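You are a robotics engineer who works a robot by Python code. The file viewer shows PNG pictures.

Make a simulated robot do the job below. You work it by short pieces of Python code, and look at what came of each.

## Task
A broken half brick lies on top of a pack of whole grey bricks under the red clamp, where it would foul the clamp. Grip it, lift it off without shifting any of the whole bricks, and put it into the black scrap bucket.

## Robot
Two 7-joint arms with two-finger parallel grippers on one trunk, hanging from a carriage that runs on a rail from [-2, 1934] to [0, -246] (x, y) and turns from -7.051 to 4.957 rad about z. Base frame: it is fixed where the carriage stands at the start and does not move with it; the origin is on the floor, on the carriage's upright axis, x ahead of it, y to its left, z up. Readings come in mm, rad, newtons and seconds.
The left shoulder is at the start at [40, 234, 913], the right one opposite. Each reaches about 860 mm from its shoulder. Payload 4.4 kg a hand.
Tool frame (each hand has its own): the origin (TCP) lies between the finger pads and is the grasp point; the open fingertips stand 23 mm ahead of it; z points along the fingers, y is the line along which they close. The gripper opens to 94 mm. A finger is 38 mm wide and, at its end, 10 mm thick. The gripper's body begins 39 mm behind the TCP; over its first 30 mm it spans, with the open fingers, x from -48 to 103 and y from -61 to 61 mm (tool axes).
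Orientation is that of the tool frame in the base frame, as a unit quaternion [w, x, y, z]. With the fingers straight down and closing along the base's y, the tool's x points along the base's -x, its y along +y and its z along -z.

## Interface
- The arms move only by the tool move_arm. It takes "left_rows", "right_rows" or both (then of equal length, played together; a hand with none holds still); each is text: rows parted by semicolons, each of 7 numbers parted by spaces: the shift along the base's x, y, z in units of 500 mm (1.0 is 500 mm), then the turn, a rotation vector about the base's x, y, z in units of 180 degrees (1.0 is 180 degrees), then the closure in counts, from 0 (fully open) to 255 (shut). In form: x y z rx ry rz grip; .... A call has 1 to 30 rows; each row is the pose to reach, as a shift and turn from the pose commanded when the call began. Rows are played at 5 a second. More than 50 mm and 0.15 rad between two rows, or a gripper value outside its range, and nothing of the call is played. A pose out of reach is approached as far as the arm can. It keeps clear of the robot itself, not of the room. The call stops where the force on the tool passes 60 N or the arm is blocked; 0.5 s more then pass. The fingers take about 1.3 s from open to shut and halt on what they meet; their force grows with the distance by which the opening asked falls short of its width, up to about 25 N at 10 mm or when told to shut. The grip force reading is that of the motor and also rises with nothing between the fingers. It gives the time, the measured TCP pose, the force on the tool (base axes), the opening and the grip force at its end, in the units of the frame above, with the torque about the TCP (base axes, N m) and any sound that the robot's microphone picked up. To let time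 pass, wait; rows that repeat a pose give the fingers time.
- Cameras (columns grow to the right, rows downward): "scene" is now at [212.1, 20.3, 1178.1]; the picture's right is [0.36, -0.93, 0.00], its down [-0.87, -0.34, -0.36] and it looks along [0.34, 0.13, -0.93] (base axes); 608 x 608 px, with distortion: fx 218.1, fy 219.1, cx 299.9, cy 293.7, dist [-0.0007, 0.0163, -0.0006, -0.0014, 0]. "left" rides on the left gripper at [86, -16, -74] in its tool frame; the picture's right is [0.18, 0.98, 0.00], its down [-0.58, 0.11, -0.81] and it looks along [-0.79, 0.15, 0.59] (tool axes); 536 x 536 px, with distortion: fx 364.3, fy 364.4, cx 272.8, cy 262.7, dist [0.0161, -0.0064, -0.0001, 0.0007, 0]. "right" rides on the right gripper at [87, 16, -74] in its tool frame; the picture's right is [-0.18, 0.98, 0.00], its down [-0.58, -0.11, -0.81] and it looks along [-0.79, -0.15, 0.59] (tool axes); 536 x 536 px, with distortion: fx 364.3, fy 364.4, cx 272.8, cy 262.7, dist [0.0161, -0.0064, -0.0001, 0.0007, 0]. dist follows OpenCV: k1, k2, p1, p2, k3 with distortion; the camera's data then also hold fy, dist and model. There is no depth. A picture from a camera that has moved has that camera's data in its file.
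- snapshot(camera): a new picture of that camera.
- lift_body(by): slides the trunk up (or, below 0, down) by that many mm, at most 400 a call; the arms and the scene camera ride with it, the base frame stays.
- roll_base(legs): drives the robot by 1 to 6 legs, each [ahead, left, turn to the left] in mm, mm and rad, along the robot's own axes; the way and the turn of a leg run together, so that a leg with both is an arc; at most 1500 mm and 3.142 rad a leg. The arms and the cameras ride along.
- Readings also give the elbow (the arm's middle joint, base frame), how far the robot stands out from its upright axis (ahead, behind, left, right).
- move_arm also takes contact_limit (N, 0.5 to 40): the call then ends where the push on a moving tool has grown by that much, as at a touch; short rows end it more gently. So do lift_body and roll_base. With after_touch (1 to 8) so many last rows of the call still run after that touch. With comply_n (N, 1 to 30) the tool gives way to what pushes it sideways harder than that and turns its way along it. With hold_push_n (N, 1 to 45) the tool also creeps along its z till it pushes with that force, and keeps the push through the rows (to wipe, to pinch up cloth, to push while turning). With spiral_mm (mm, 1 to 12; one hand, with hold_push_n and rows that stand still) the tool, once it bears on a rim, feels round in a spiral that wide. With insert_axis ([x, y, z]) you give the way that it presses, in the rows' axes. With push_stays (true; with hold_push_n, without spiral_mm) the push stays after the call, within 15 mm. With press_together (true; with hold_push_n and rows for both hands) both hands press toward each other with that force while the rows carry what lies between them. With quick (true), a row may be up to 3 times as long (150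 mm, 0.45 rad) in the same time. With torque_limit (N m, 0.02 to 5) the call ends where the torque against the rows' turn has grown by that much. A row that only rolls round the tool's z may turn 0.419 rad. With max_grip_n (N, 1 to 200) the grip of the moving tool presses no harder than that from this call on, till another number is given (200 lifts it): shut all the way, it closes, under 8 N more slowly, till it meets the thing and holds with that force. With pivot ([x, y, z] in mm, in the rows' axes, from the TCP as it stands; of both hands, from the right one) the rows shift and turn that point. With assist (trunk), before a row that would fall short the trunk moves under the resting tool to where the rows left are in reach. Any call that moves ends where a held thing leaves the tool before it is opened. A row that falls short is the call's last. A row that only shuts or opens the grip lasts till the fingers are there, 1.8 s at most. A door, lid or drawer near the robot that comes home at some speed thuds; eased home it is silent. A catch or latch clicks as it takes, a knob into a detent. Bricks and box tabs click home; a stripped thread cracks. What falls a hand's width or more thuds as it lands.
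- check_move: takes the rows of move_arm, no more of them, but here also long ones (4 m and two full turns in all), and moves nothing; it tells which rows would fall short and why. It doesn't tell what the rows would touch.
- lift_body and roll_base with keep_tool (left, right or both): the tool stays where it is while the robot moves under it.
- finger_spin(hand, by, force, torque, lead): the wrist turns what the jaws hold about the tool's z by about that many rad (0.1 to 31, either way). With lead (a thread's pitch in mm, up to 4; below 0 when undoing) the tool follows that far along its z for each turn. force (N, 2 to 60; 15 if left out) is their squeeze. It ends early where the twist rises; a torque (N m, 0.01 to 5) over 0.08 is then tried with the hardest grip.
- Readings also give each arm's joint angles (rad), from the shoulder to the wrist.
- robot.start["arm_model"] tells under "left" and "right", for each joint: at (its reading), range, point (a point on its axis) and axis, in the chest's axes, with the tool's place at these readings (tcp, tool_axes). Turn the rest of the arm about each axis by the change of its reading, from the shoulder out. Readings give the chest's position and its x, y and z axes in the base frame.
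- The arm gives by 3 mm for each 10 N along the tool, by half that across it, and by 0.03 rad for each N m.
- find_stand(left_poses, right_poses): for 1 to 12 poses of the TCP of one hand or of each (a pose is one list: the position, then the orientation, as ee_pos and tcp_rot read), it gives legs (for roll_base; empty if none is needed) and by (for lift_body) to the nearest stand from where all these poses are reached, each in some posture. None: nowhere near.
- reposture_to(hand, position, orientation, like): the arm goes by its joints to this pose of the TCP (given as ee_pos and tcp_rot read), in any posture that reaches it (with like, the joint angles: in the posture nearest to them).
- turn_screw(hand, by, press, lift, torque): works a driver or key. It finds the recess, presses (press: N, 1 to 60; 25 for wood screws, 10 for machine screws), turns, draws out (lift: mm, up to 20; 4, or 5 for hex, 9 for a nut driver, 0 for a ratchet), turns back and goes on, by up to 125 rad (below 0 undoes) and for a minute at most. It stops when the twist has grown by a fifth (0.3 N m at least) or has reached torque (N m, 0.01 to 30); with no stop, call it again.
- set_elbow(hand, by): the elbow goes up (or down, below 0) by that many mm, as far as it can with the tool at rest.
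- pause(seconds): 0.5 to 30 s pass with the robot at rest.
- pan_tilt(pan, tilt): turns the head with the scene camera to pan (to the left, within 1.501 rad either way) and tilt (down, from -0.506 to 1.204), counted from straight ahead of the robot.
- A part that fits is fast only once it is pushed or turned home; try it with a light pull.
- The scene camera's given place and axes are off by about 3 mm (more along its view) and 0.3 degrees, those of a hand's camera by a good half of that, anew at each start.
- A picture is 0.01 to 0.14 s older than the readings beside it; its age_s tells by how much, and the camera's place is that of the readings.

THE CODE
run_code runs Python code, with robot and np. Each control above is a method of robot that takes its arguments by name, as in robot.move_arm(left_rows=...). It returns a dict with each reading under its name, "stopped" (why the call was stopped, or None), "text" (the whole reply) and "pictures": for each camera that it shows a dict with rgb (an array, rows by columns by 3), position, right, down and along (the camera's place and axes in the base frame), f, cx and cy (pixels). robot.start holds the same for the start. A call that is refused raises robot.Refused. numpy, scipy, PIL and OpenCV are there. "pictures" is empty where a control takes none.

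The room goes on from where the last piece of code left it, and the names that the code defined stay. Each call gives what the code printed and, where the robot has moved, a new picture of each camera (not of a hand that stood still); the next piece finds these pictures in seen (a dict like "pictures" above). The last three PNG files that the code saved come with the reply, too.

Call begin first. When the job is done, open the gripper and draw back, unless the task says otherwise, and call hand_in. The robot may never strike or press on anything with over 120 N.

Request:
begin()

```text
The code runs in /workdir/runs/start0.
t: 0.0
left_ee_pos: [511.9, 238.2, 633.5]
left_tcp_rot: [0.0, 0.0, 1.0, 0.0]
left_wrist_force: [0.3, 0.0, 0.0]
left_ft_torque: [0.0, -0.02, 0.01]
left_grip_width: 94.1
left_grasp_force: 0.0
left_joint angles: [0.681, 0.557, -0.607, 1.799, 0.878, -2.009, 0.712]
left_elbow: [265.0, 417.3, 675.5]
right_ee_pos: [501.0, -262.9, 621.8]
right_tcp_rot: [-0.001, -0.001, 1.0, 0.001]
right_wrist_force: [0.4, 0.2, -0.6]
right_ft_torque: [-0.03, 0.0, 0.02]
right_grip_width: 93.9
right_grasp_force: 0.0
right_joint angles: [0.606, 0.585, -0.532, 1.824, 0.848, -2.009, 0.651]
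right_elbow: [245.1, -429.0, 664.6]
trunk travel left (down, up): [-50.0, 720.0]
robot x, y, heading: [-3.7, -0.8, -0.0]
stands out: [567.0, 94.0, 500.0, 510.0]
chest position: [0.3, 0.4, 912.5]
chest axes: [[1.0, 0.0, 0.0], [0.0, 1.0, 0.0], [0.0, 0.0, 1.0]]
head pan, tilt: [0.372, 1.201]
at 0 s; pictures: scene, right, left
```

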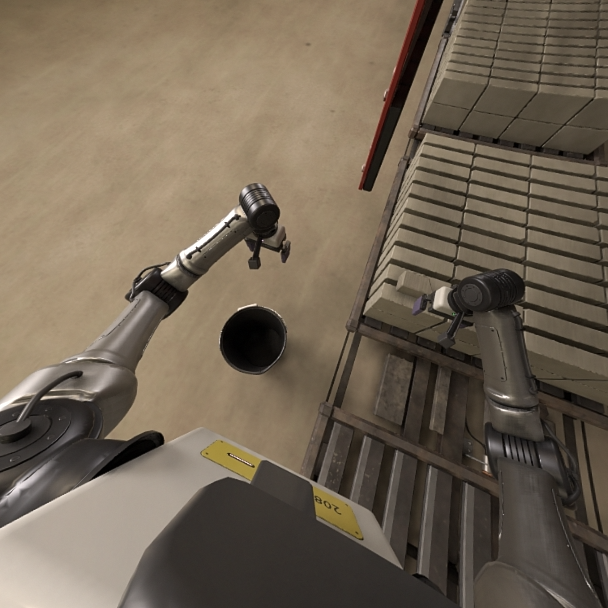

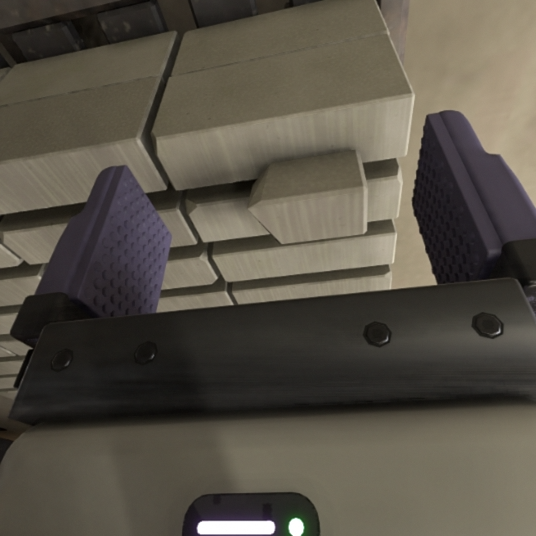

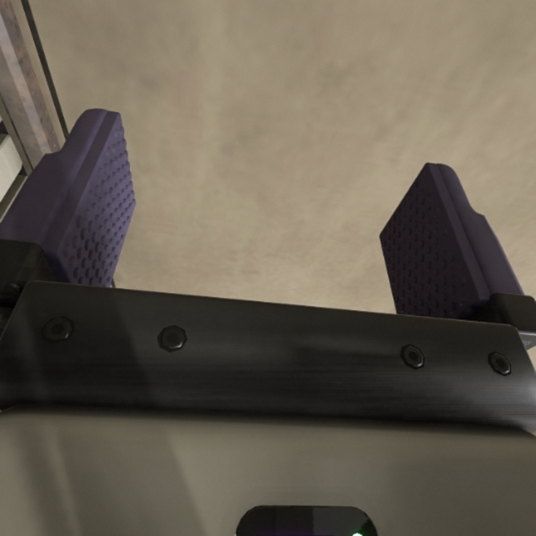

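```python
import numpy as np, cv2
from PIL import Image
s=robot.start
for k,v in s.items():
    if k not in('pictures','text'): print(k,v)
for c,p in s['pictures'].items():
    print(c,{k:(v if k!='rgb' else v.shape) for k,v in p.items()})
im=Image.fromarray(s['pictures']['scene']['rgb'])
im.resize((1216,1216),Image.LANCZOS).save('a.png')
im.crop((330,200,530,400)).resize((1000,1000),Image.LANCZOS).save('b.png')
Image.fromarray(s['pictures']['right']['rgb']).resize((1072,1072),Image.LANCZOS).save('c.png')
```

```text
stopped None
t 0.0
left_ee_pos [511.9, 238.2, 633.5]
left_tcp_rot [0.0, 0.0, 1.0, 0.0]
left_wrist_force [0.3, 0.0, 0.0]
left_ft_torque [0.0, -0.02, 0.01]
left_grip_width 94.1
left_grasp_force 0.0
left_joint angles [0.681, 0.557, -0.607, 1.799, 0.878, -2.009, 0.712]
left_elbow [265.0, 417.3, 675.5]
right_ee_pos [501.0, -262.9, 621.8]
right_tcp_rot [-0.001, -0.001, 1.0, 0.001]
right_wrist_force [0.4, 0.2, -0.6]
right_ft_torque [-0.03, 0.0, 0.02]
right_grip_width 93.9
right_grasp_force 0.0
right_joint angles [0.606, 0.585, -0.532, 1.824, 0.848, -2.009, 0.651]
right_elbow [245.1, -429.0, 664.6]
trunk travel left (down, up) [-50.0, 720.0]
robot x, y, heading [-3.7, -0.8, -0.0]
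stands out [567.0, 94.0, 500.0, 510.0]
chest position [0.3, 0.4, 912.5]
chest axes [[1.0, 0.0, 0.0], [0.0, 1.0, 0.0], [0.0, 0.0, 1.0]]
head pan, tilt [0.372, 1.201]
arm_model {'left': {'at': [0.6812, 0.55693, -0.60685, 1.79856, 0.87773, -2.00957, 0.71122], 'range': [[-1.15192, 2.96706], [-0.40143, 2.56563], [-2.56563, 2.56563], [0.03491, 2.51327], [-2.86234, 2.86234], [-2.00713, 2.00713], [-3.00197, 3.00197]], 'point': [[40.0, 161.4, 0.0], [40.0, 234.4, 0.0], [100.1, 293.7, -74.1], [266.1, 417.2, -238.1], [359.7, 368.3, -211.9], [511.5, 237.5, -117.9], [511.5, 237.5, -172.9]], 'axis': [[0.0, -1.0, 0.0], [0.7768, 0.0, 0.6298], [-0.5346, -0.5286, 0.6594], [-0.1695, -0.6973, -0.6965], [-0.6858, 0.591, -0.4247], [-0.6528, -0.7575, 0.0], [0.0001, -0.0001, 1.0]], 'slides': [False, False, False, False, False, False, False], 'tcp': [511.4, 237.5, -279.9], 'tool_axes': [[-1.0, 0.0, 0.0001], [0.0, 1.0, 0.0001], [-0.0001, 0.0001, -1.0]]}, 'right': {'at': [0.60633, 0.58399, -0.5332, 1.82439, 0.84858, -2.00887, 0.65083], 'range': [[-1.15192, 2.96706], [-0.40143, 2.56563], [-2.56563, 2.56563], [0.03491, 2.51327], [-2.86234, 2.86234], [-2.00713, 2.00713], [-3.00197, 3.00197]], 'point': [[40.0, -161.4, 0.0], [40.0, -234.3, 0.0], [93.4, -296.3, -77.0], [245.2, -427.6, -248.6], [341.4, -383.8, -223.1], [500.8, -262.3, -129.2], [500.8, -262.3, -184.2]], 'axis': [[0.0, -1.0, 0.0], [-0.8218, 0.0, -0.5698], [0.4754, -0.5514, -0.6856], [0.1471, -0.7185, 0.6798], [0.7203, 0.5488, 0.4241], [0.6059, -0.7956, 0.0005], [0.0002, -0.0005, -1.0]], 'slides': [False, False, False, False, False, False, False], 'tcp': [500.9, -262.4, -291.2], 'tool_axes': [[-1.0, -0.0001, -0.0002], [-0.0001, 1.0, -0.0005], [0.0002, -0.0005, -1.0]]}}
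scene {'position': array([ 212.1,   20.3, 1178.1]), 'right': array([ 0.363 , -0.9318,  0.    ]), 'down': array([-0.8685, -0.3383, -0.3624]), 'along': array([ 0.3376,  0.1315, -0.932 ]), 'f': 218.1, 'cx': 299.9, 'cy': 293.7, 'fy': 219.1, 'dist': array([-0.0007,  0.0163, -0.0006, -0.0014,  0.    ]), 'model': 'radial', 'age_s': 0.09, 'rgb': (608, 608, 3)}
right {'position': array([ 415.2, -246.2,  695.1]), 'right': array([1.847e-01, 9.828e-01, 4.000e-04]), 'down': array([ 0.58  , -0.1094,  0.8073]), 'along': array([ 0.7934, -0.1489, -0.5902]), 'f': 364.3, 'cx': 272.8, 'cy': 262.7, 'fy': 364.4, 'dist': array([ 0.0161, -0.0064, -0.0001,  0.0007,  0.    ]), 'model': 'radial', 'age_s': 0.093, 'rgb': (536, 536, 3)}
left {'position': array([424.2, 222.5, 706.7]), 'right': array([-0.185 ,  0.9827,  0.    ]), 'down': array([0.5823, 0.1096, 0.8056]), 'along': array([ 0.7917,  0.1491, -0.5925]), 'f': 364.3, 'cx': 272.8, 'cy': 262.7, 'fy': 364.4, 'dist': array([ 0.0161, -0.0064, -0.0001,  0.0007,  0.    ]), 'model': 'radial', 'age_s': 0.124, 'rgb': (536, 536, 3)}
at 0 s; pictures: a.png, b.png, c.png
```

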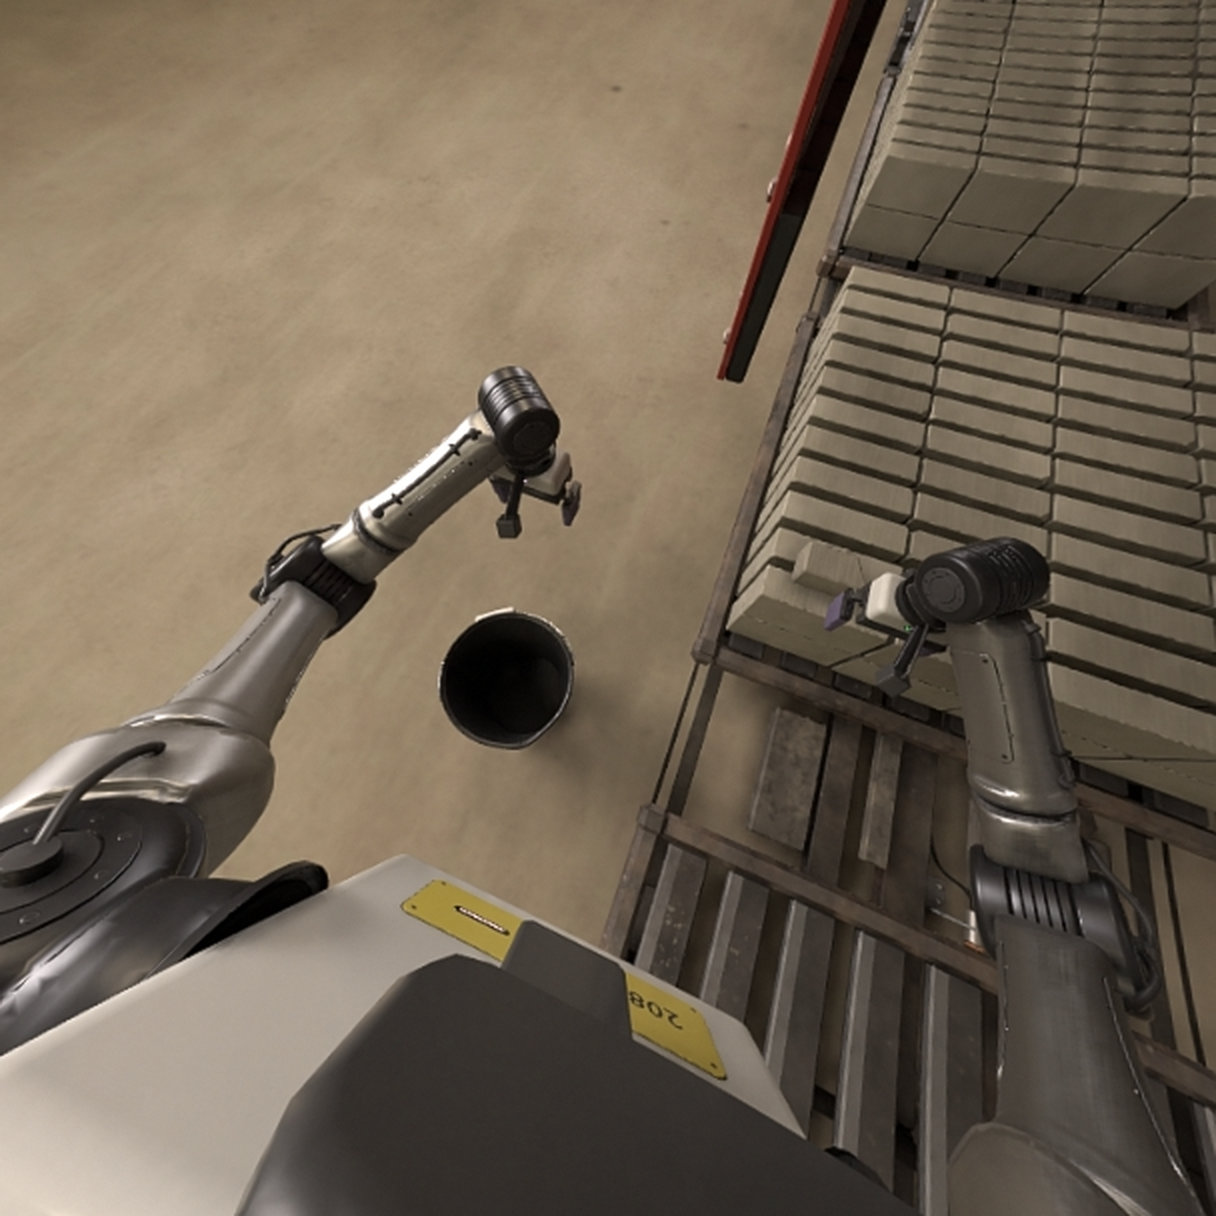

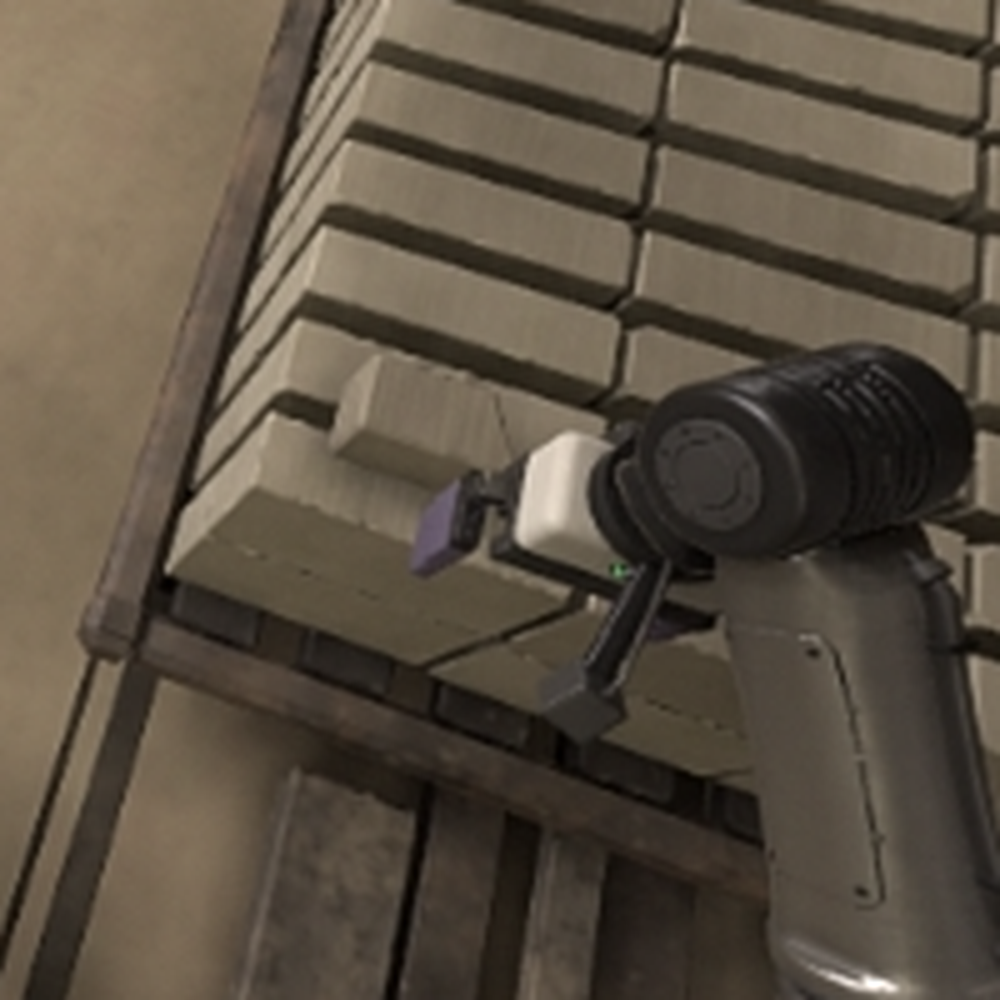

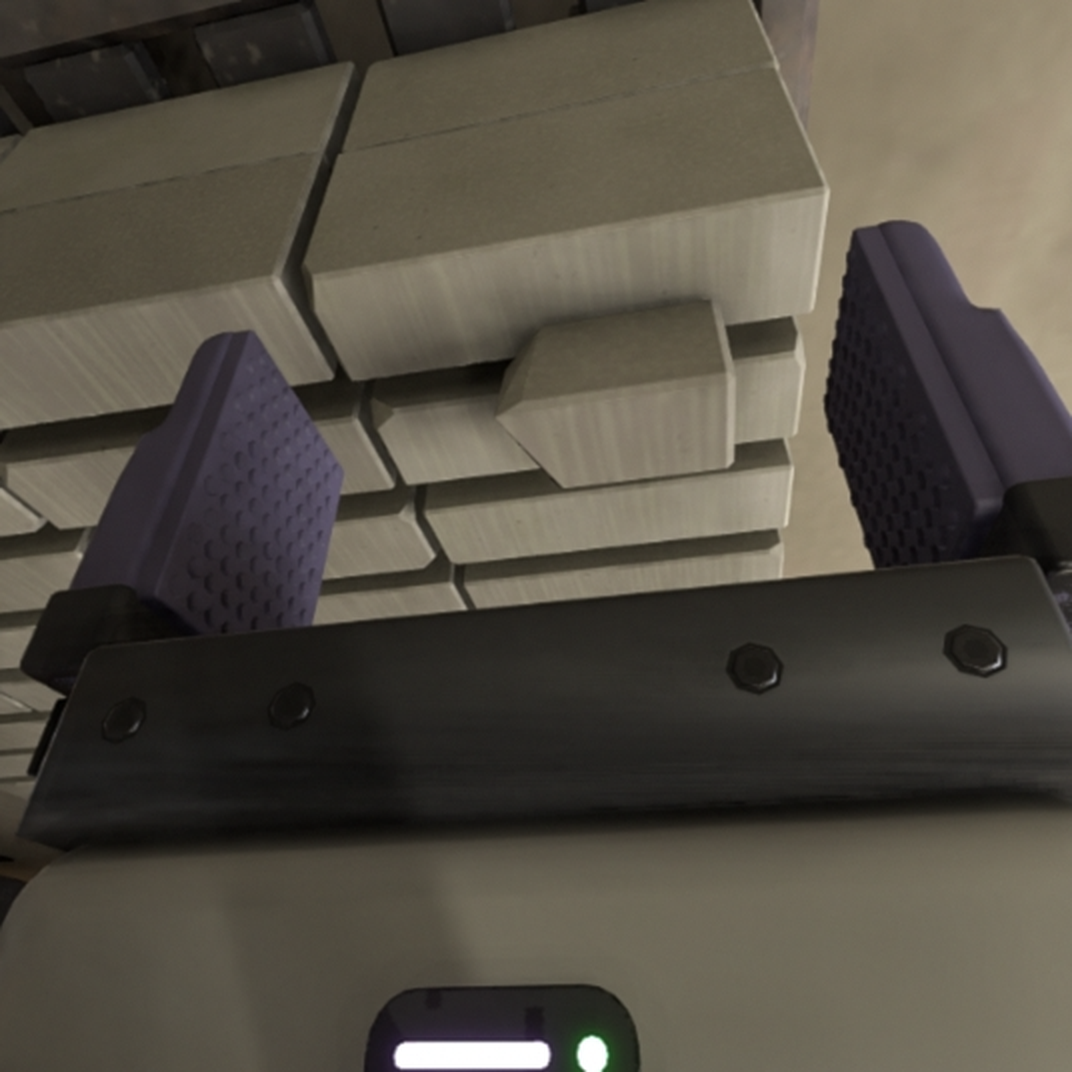

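```python
def ray(p,u,v):
    K=np.array([[p['f'],0,p['cx']],[0,p.get('fy',p['f']),p['cy']],[0,0,1]])
    xy=cv2.undistortPointsIter(np.array([[[u,v]]],float),K,np.array(p['dist'],float),None,None,(3,100,1e-9))[0,0]
    d=xy[0]*np.array(p['right'])+xy[1]*np.array(p['down'])+np.array(p['along'])
    return np.array(p['position'],float),d/np.linalg.norm(d)
def tri(*rs):
    A=np.zeros((3,3));b=np.zeros(3)
    for o,d in rs:
        M=np.eye(3)-np.outer(d,d);A+=M;b+=M@o
    x=np.linalg.solve(A,b)
    return x.round(1),[round(float(np.linalg.norm(np.cross(x-o,d))),1) for o,d in rs]
def onz(p,u,v,z):
    o,d=ray(p,u,v);return (o+d*(z-o[2])/d[2]).round(1)
def proj(p,X):
    X=np.atleast_2d(np.array(X,float))-p['position']
    c=np.stack([X@p['right'],X@p['down'],X@p['along']],1)
    K=np.array([[p['f'],0,p['cx']],[0,p.get('fy',p['f']),p['cy']],[0,0,1]])
    return cv2.projectPoints(c,np.zeros(3),np.zeros(3),K,np.array(p['dist'],float))[0][:,0]
S0=s['pictures']['scene'];R0=s['pictures']['right']
def sb(x,y): return ray(S0,330+x/5-.4,200+y/5-.4)
def rc(x,y): return ray(R0,x/2-.25,y/2-.25)
print('far left top',tri(sb(378,355),rc(732,466)))
print('near left top',tri(sb(358,425),rc(730,372)))
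print('far right top',tri(sb(494,392),rc(560,487)))
print('near left bottom',tri(sb(332,452),rc(714,300)))
print('pack corner top',tri(sb(256,483),rc(828,188)))
print('pack corner far',tri(sb(272,412),rc(812,312)))
print('pack corner bottom',tri(sb(166,570),rc(755,0)))
r=robot.pan_tilt(pan=-0.2,tilt=0.3)
P1=robot.snapshot(camera='scene')['pictures']['scene']
Image.fromarray(P1['rgb']).resize((1216,1216),Image.LANCZOS).save('a.png')
print({k:v for k,v in P1.items() if k!='rgb'})
```

```text
far left top (array([ 696.7, -206.9,  461.8]), [0.2, 0.2])
near left top (array([ 640.9, -207.4,  454.8]), [1.0, 1.0])
far right top (array([ 698.3, -291.8,  460.7]), [0.4, 0.4])
near left bottom (array([ 639.2, -208.1,  407.6]), [0.7, 0.7])
pack corner top (array([ 596.2, -161. ,  402. ]), [0.7, 0.7])
pack corner far (array([ 660.9, -159.8,  399.3]), [1.5, 1.5])
pack corner bottom (array([ 597.3, -154.5,  177.9]), [8.0, 8.0])
{'position': array([ 251.5,  -18.7, 1250.3]), 'right': array([-0.2005, -0.9797,  0.    ]), 'down': array([-0.2893,  0.0592, -0.9554]), 'along': array([ 0.936 , -0.1915, -0.2953]), 'f': 218.1, 'cx': 299.9, 'cy': 293.7, 'fy': 219.1, 'dist': array([-0.0007,  0.0163, -0.0006, -0.0014,  0.    ]), 'model': 'radial', 'age_s': 0.089}
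at 2 s; pictures: scene, a.png
```

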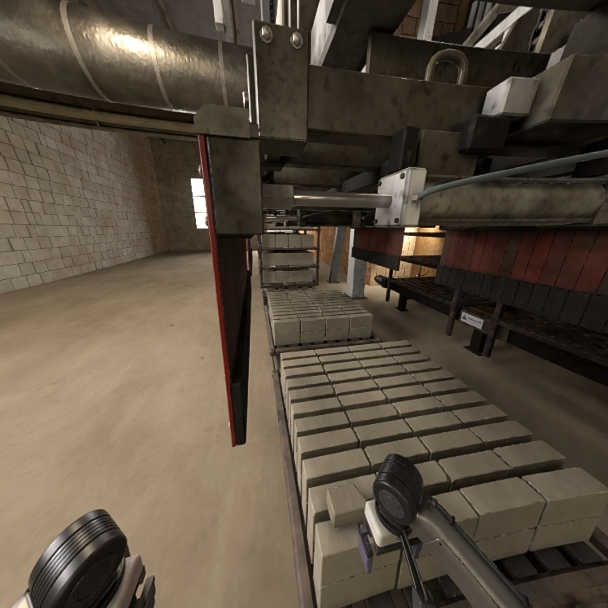

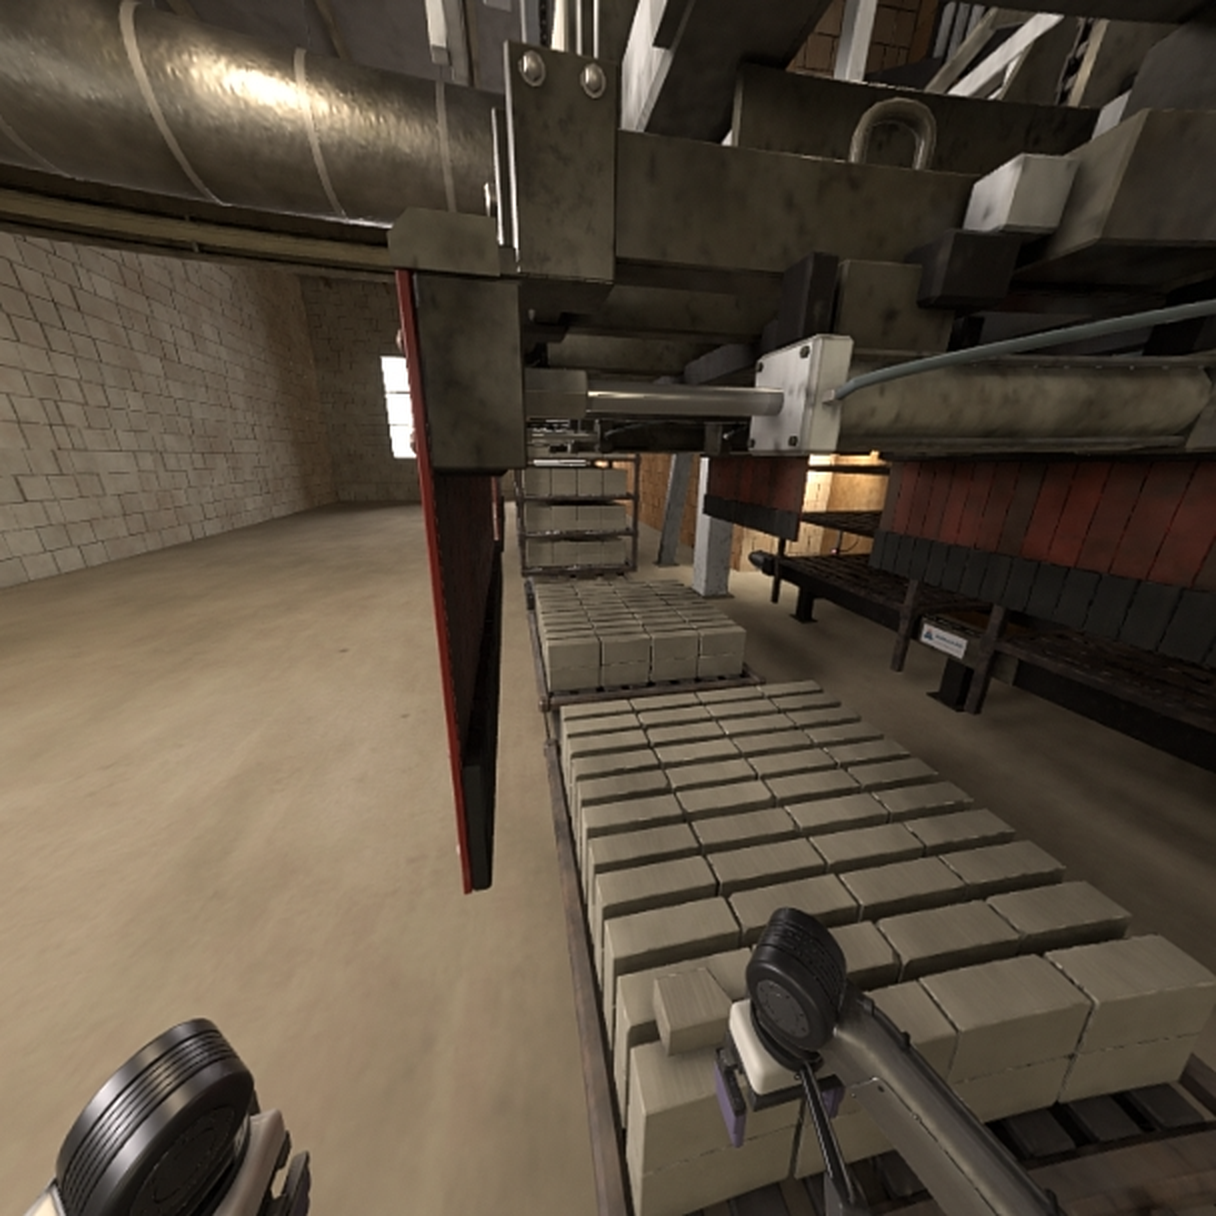

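```python
def h(p,x,y): return ray(p,x/2-.25,y/2-.25)
print('plate near bottom',tri(h(S0,719,378),h(P1,467,893)))
print('pad near bottom',tri(h(S0,742,381),h(P1,491,888)))
r=robot.pan_tilt(pan=-0.3,tilt=0.95)
P2=robot.snapshot(camera='scene')['pictures']['scene']
Image.fromarray(P2['rgb']).resize((1216,1216),Image.LANCZOS).save('a.png')
print({k:v for k,v in P2.items() if k!='rgb'})
for z in (0,200,250,300):
    print(z,[onz(S0,x/2,y/2,z) for x,y in [(440,680),(574,678),(507,610),(507,749)]])
```

```text
plate near bottom (array([582.7,  40. , 849.9]), [2.8, 2.8])
pad near bottom (array([574.2,  17.3, 860.9]), [2.3, 2.3])
{'position': array([ 229.5,  -21.6, 1194.3]), 'right': array([-0.2972, -0.9548,  0.    ]), 'down': array([-0.7764,  0.2416, -0.5821]), 'along': array([ 0.5558, -0.173 , -0.8131]), 'f': 218.1, 'cx': 299.9, 'cy': 293.7, 'fy': 219.1, 'dist': array([-0.0007,  0.0163, -0.0006, -0.0014,  0.    ]), 'model': 'radial', 'age_s': 0.118}
0 [array([237.2, 488.5,   0. ]), array([371.9, 156.7,   0. ]), array([479.3, 407.1,   0. ]), array([146.1, 246.6,   0. ])]
200 [array([232.9, 409. , 200. ]), array([344.7, 133.6, 200. ]), array([434. , 341.4, 200. ]), array([157.3, 208.2, 200. ])]
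250 [array([231.8, 389.1, 250. ]), array([338. , 127.8, 250. ]), array([422.6, 325. , 250. ]), array([160.1, 198.6, 250. ])]
300 [array([230.8, 369.3, 300. ]), array([331.2, 122. , 300. ]), array([411.3, 308.6, 300. ]), array([162.9, 189. , 300. ])]
at 3 s; pictures: scene, a.png
```

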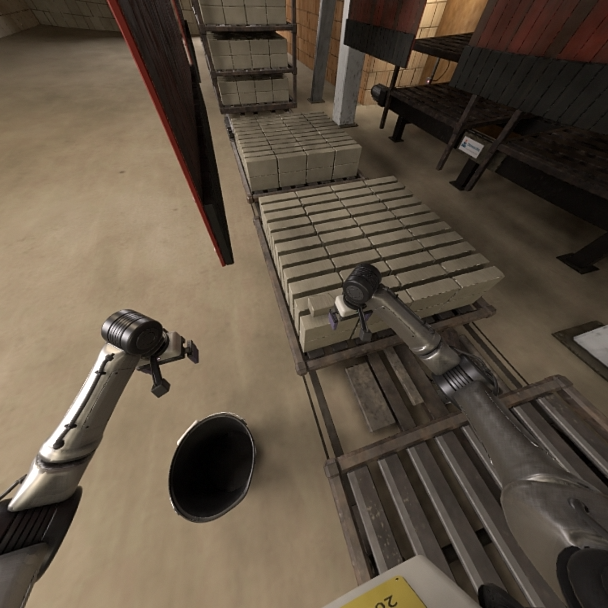

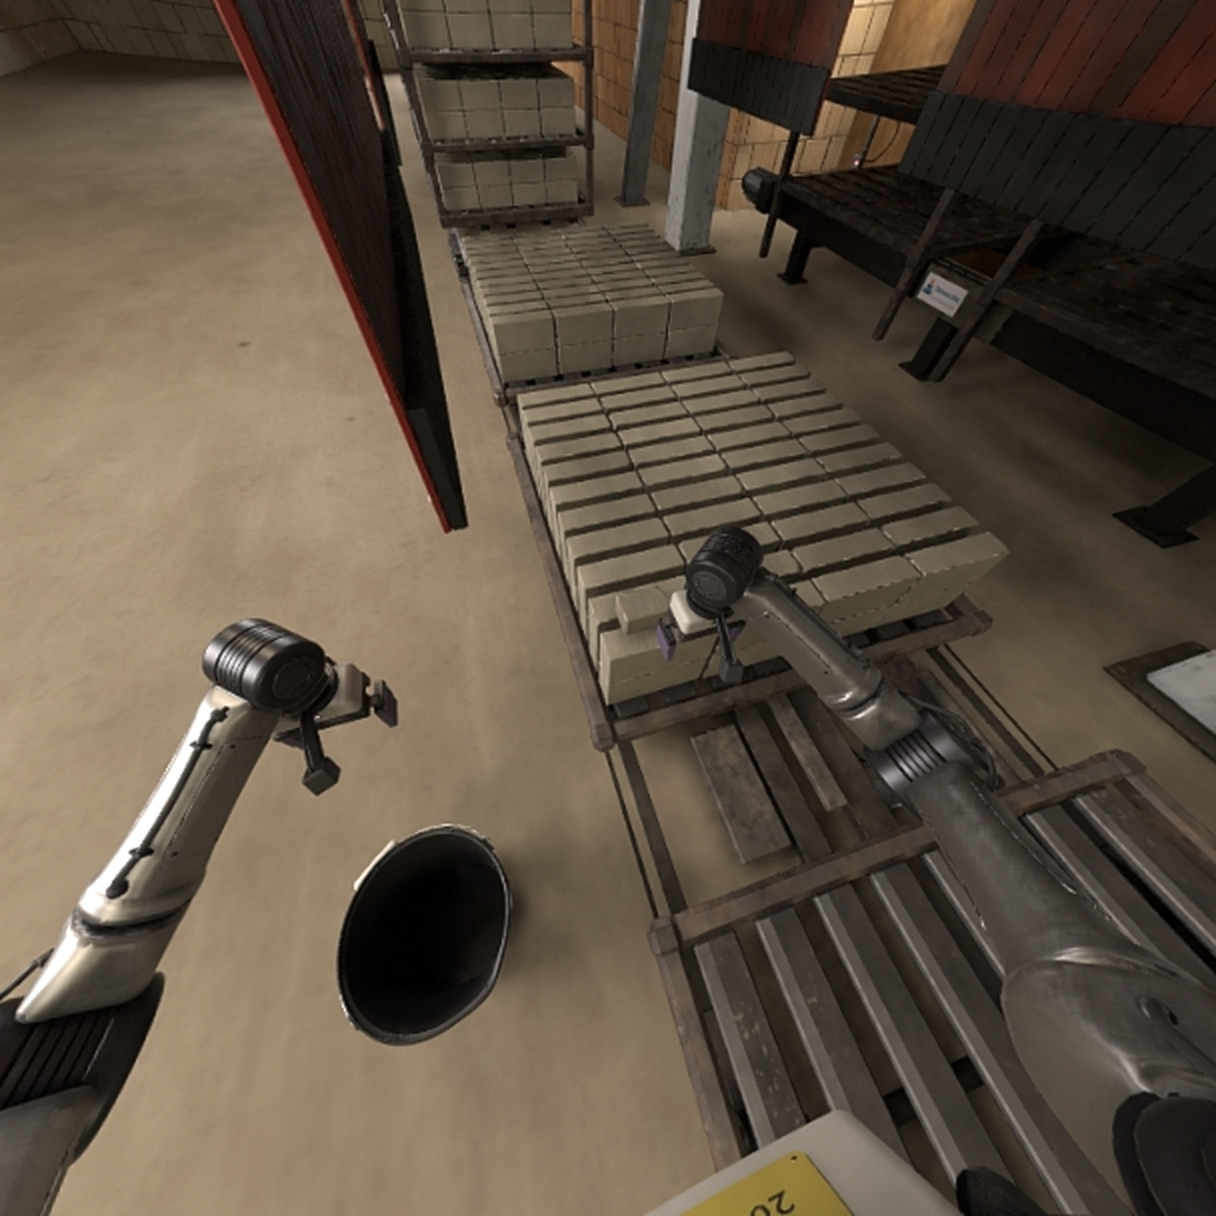

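```python
r=robot.pan_tilt(pan=1.45,tilt=0.55)
P3=robot.snapshot(camera='scene')['pictures']['scene']
Image.fromarray(P3['rgb']).resize((1216,1216),Image.LANCZOS).save('a.png')
r=robot.pan_tilt(pan=0.9,tilt=1.2)
P4=robot.snapshot(camera='scene')['pictures']['scene']
Image.fromarray(P4['rgb']).resize((1216,1216),Image.LANCZOS).save('b.png')
from scipy.spatial.transform import Rotation as Rot
def q2R(q): return Rot.from_quat([q[1],q[2],q[3],q[0]])
def R2q(R):
    q=R.as_quat();return [float(q[3]),float(q[0]),float(q[1]),float(q[2])]
Rd=q2R([0,0,1,0])
def down(a): return Rot.from_rotvec([0,0,np.radians(a)])*Rd
for a in (90,-90):
    print(a,robot.find_stand(right_poses=[[668,-255,435]+R2q(down(a)),[668,-255,560]+R2q(down(a))])['text'])
for z in (60,100,150):
  for a in (90,0,180,-90):
    print(z,a,robot.find_stand(right_poses=[[290,260,z]+R2q(down(a)),[290,260,400]+R2q(down(a))])['text'])
```

```text
90 legs: [[0.0, 0.0, 1.047]]
by: 0.0
-90 legs: [[0.0, 0.0, 1.047]]
by: 0.0
60 90 legs: None
by: None
60 0 legs: None
by: None
60 180 legs: None
by: None
60 -90 legs: None
by: None
100 90 legs: [[-0.2, 226.1, 0.0], [0.0, 0.0, 1.047]]
by: 0.0
100 0 legs: [[-0.2, 226.1, 0.0], [0.0, 0.0, 1.047]]
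by: 0.0
100 180 legs: [[-0.2, 226.1, 0.0], [0.0, 0.0, 1.047]]
by: 0.0
100 -90 legs: [[-0.2, 226.1, 0.0], [0.0, 0.0, 1.047]]
by: 0.0
150 90 legs: [[-0.4, 376.1, 0.0], [0.0, 0.0, 0.524]]
by: 0.0
150 0 legs: [[-0.4, 376.1, 0.0], [0.0, 0.0, 0.524]]
by: 0.0
150 180 legs: [[-0.4, 376.1, 0.0], [0.0, 0.0, 0.524]]
by: 0.0
150 -90 legs: [[-0.4, 376.1, 0.0], [0.0, 0.0, 0.524]]
by: 0.0
at 7 s; pictures: scene, a.png, b.png
```

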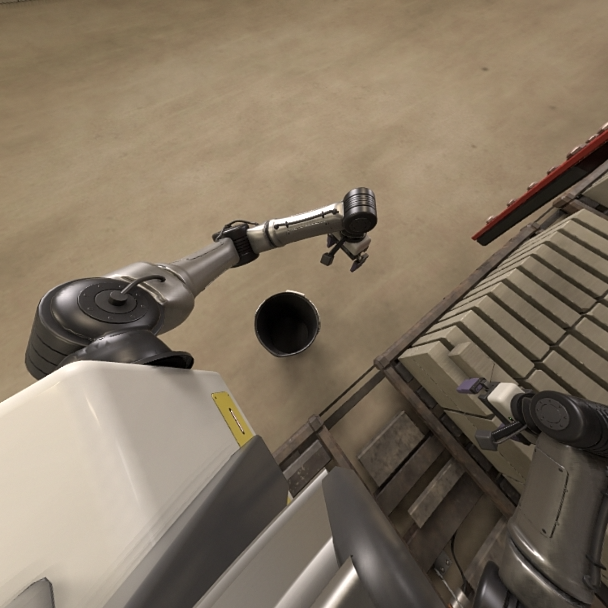

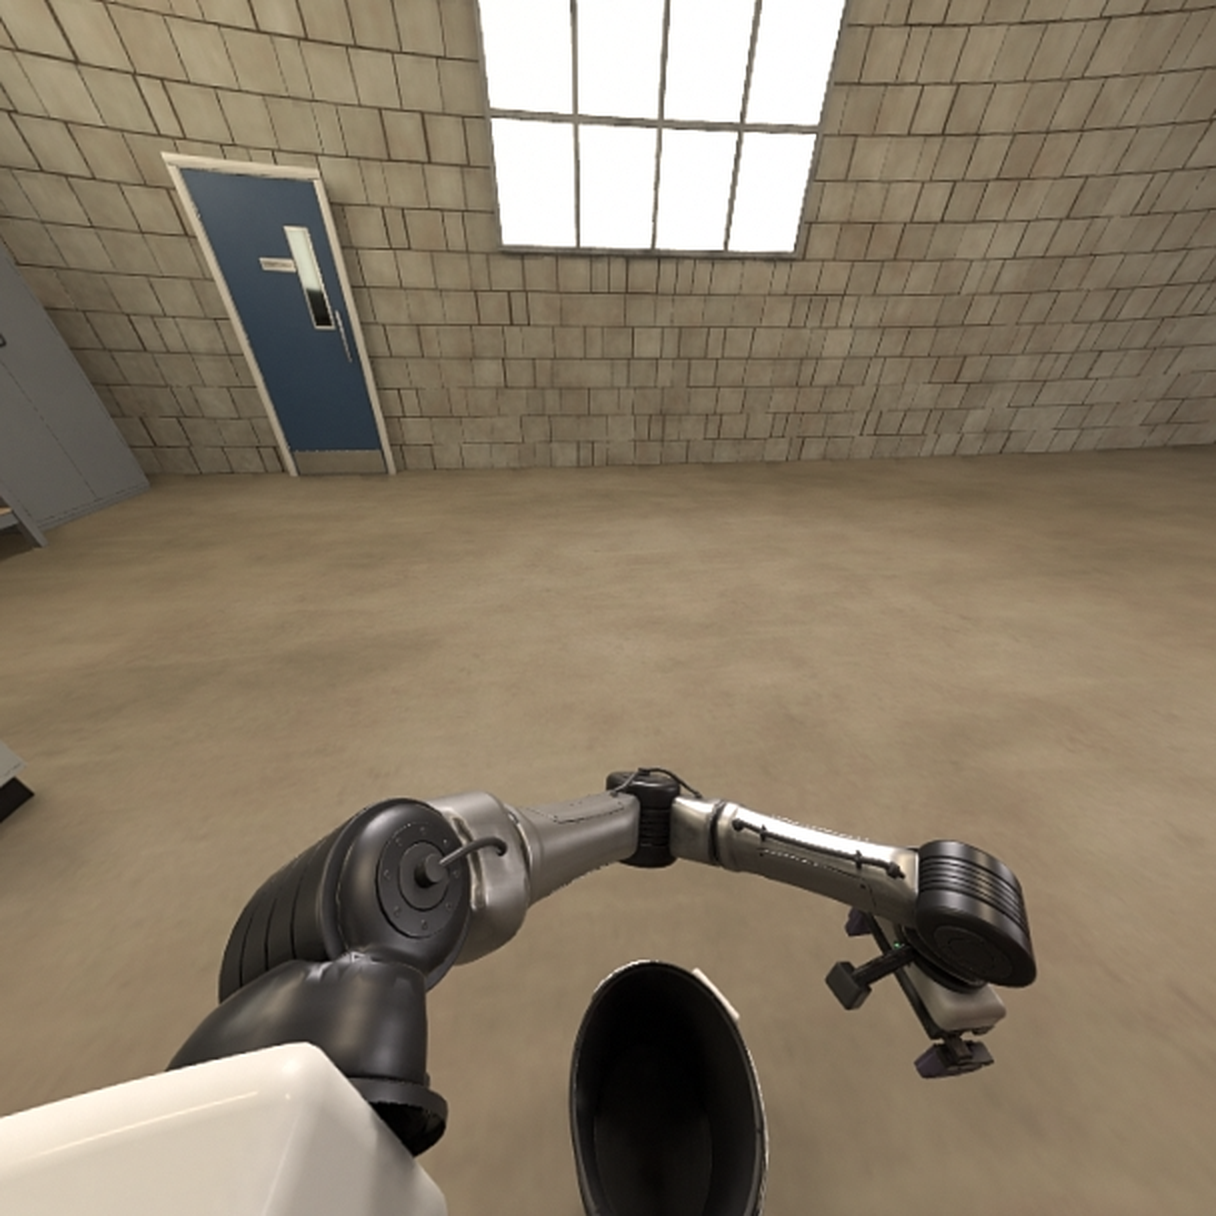

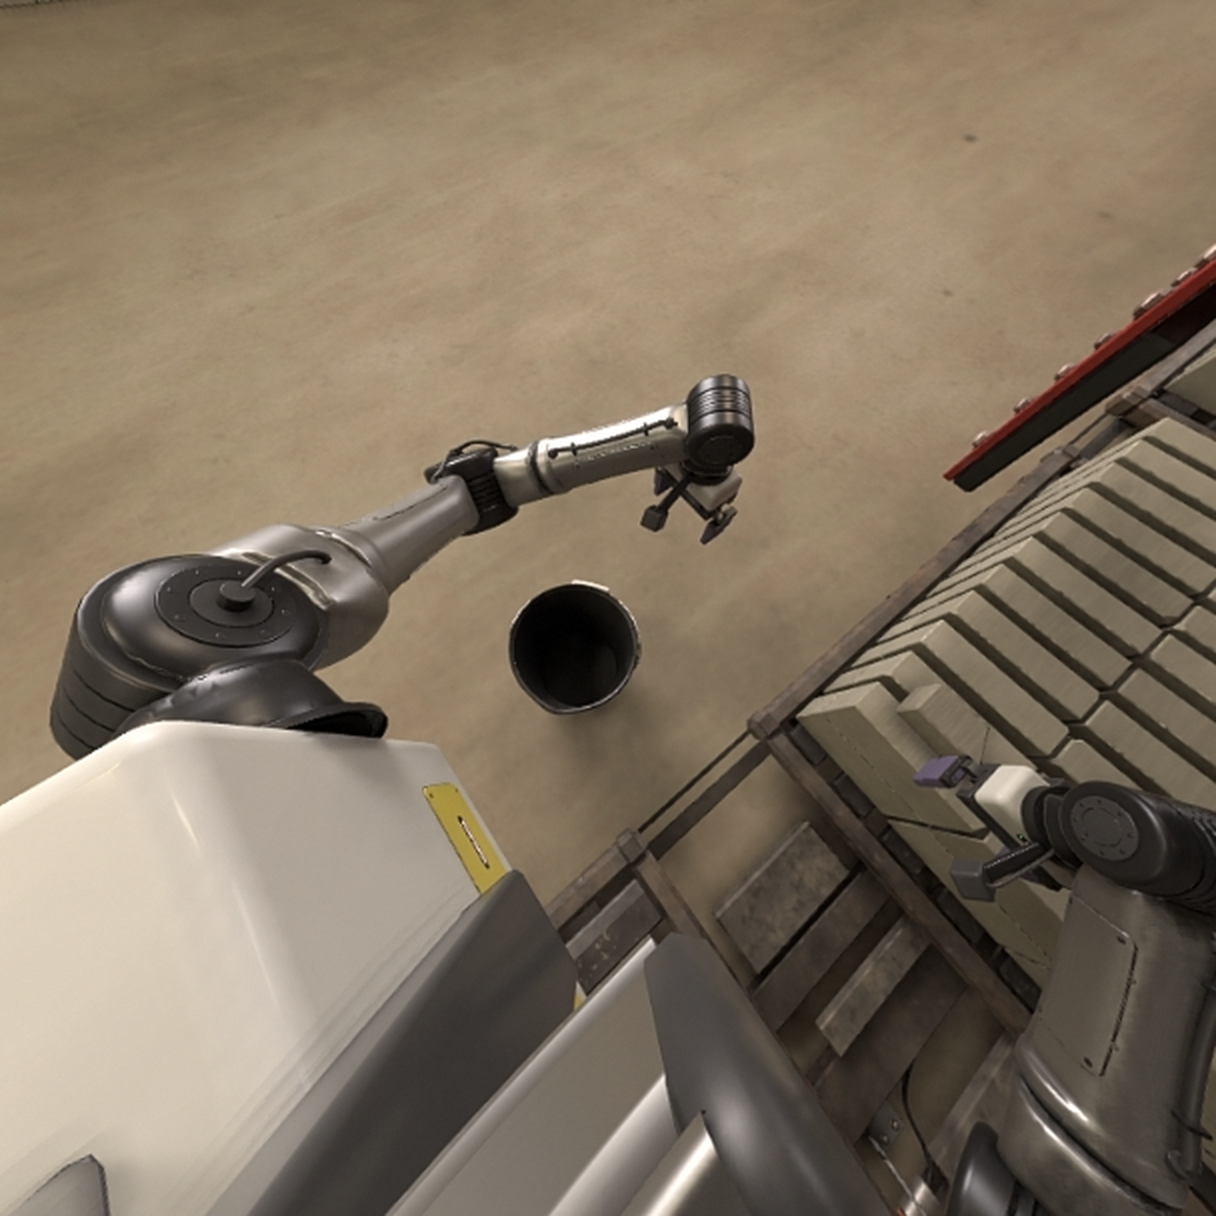

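```python
st=r
def show(r,hand='right'):
    print('stopped',r['stopped'],'| t',r['t'],'| pos',r[hand+'_ee_pos'],'rot',r[hand+'_tcp_rot'],'F',r[hand+'_wrist_force'],'T',r[hand+'_ft_torque'],'w',r[hand+'_grip_width'],'gf',r[hand+'_grasp_force'])
    print('   joints',r[hand+'_joint angles'],'elbow',r[hand+'_elbow'],'base',r['robot x, y, heading'],'chest',r['chest position'],[ (k,v) for k,v in r.items() if 'sound' in k or 'heard' in k])
def rows_to(pos,R,grip,step=25,astep=0.1,hand='right',hold=0):
    p0=np.array(st[hand+'_ee_pos']);R0_=q2R(st[hand+'_tcp_rot'])
    d=np.array(pos,float)-p0
    rv=(R*R0_.inv()).as_rotvec() if R is not None else np.zeros(3)
    n=int(max(1,np.ceil(np.linalg.norm(d)/step),np.ceil(np.linalg.norm(rv)/astep)))
    fr=[(i+1)/n for i in range(n)]+[1]*hold
    assert len(fr)<=30,len(fr)
    return '; '.join(' '.join('%.5f'%x for x in list(d*f/500)+list(rv*f/np.pi))+' %d'%grip for f in fr)
def go(pos,R,grip,step=25,astep=0.1,hand='right',hold=0,**kw):
    global st
    st=robot.move_arm(**{hand+'_rows':rows_to(pos,R,grip,step,astep,hand,hold)},**kw)
    show(st,hand);return st
def chk(pos,R,grip=0,hand='right'):
    print(robot.check_move(**{hand+'_rows':rows_to(pos,R,grip,40,0.14,hand)})['text'])
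robot.pan_tilt(pan=-0.7,tilt=1.0)
st=robot.roll_base(legs=[[0,0,0.5]],keep_tool='right');show(st)
chk([668,-255,570],down(90))
```

```text
stopped None | t 13.1 | pos [499.3, -264.1, 621.4] rot [-0.001, -0.001, 1.0, 0.0] F [0.0, -0.5, 0.7] T [0.0, 0.01, -0.02] w 93.9 gf 0.0
   joints [-0.325, 0.983, 0.326, 2.173, 1.072, -1.831, 0.84] elbow [265.7, -483.0, 716.9] base [-0.5, -2.2, 0.495] chest [0.2, 0.5, 912.5] []
every row is in reach
at 13 s; pictures: scene, left
```

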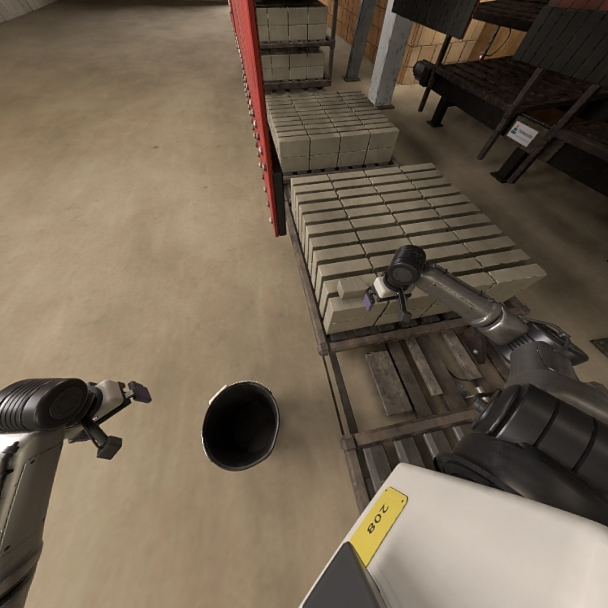

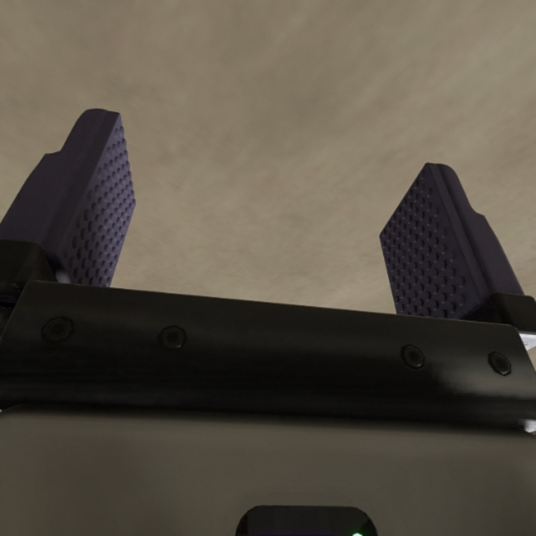

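```python
go([668,-330,560],down(90),0,hold=2)
R1=robot.snapshot(camera='right')['pictures']['right']
Image.fromarray(R1['rgb']).resize((1072,1072),Image.LANCZOS).save('a.png')
S1=robot.snapshot(camera='scene')['pictures']['scene']
Image.fromarray(S1['rgb']).crop((300,220,450,370)).resize((1050,1050),Image.LANCZOS).save('b.png')
print({k:v for k,v in R1.items() if k!='rgb'})
```

```text
stopped None | t 16.9 | pos [668.4, -329.6, 560.0] rot [0.0, 0.707, -0.707, -0.001] F [-0.7, 0.3, 0.4] T [0.01, 0.0, -0.01] w 93.9 gf 0.1
   joints [0.234, 1.131, -0.262, 1.412, 1.152, -1.501, -1.11] elbow [368.4, -450.5, 754.8] base [-0.5, -2.2, 0.495] chest [0.1, 0.3, 912.2] []
{'position': array([ 653.2, -416.3,  634.2]), 'right': array([-0.9832,  0.1826,  0.0023]), 'down': array([0.1094, 0.5788, 0.8081]), 'along': array([ 0.1462,  0.7948, -0.5891]), 'f': 364.3, 'cx': 272.8, 'cy': 262.7, 'fy': 364.4, 'dist': array([ 0.0161, -0.0064, -0.0001,  0.0007,  0.    ]), 'model': 'radial', 'age_s': 0.092}
at 17 s; pictures: scene, right, a.png, b.png
```

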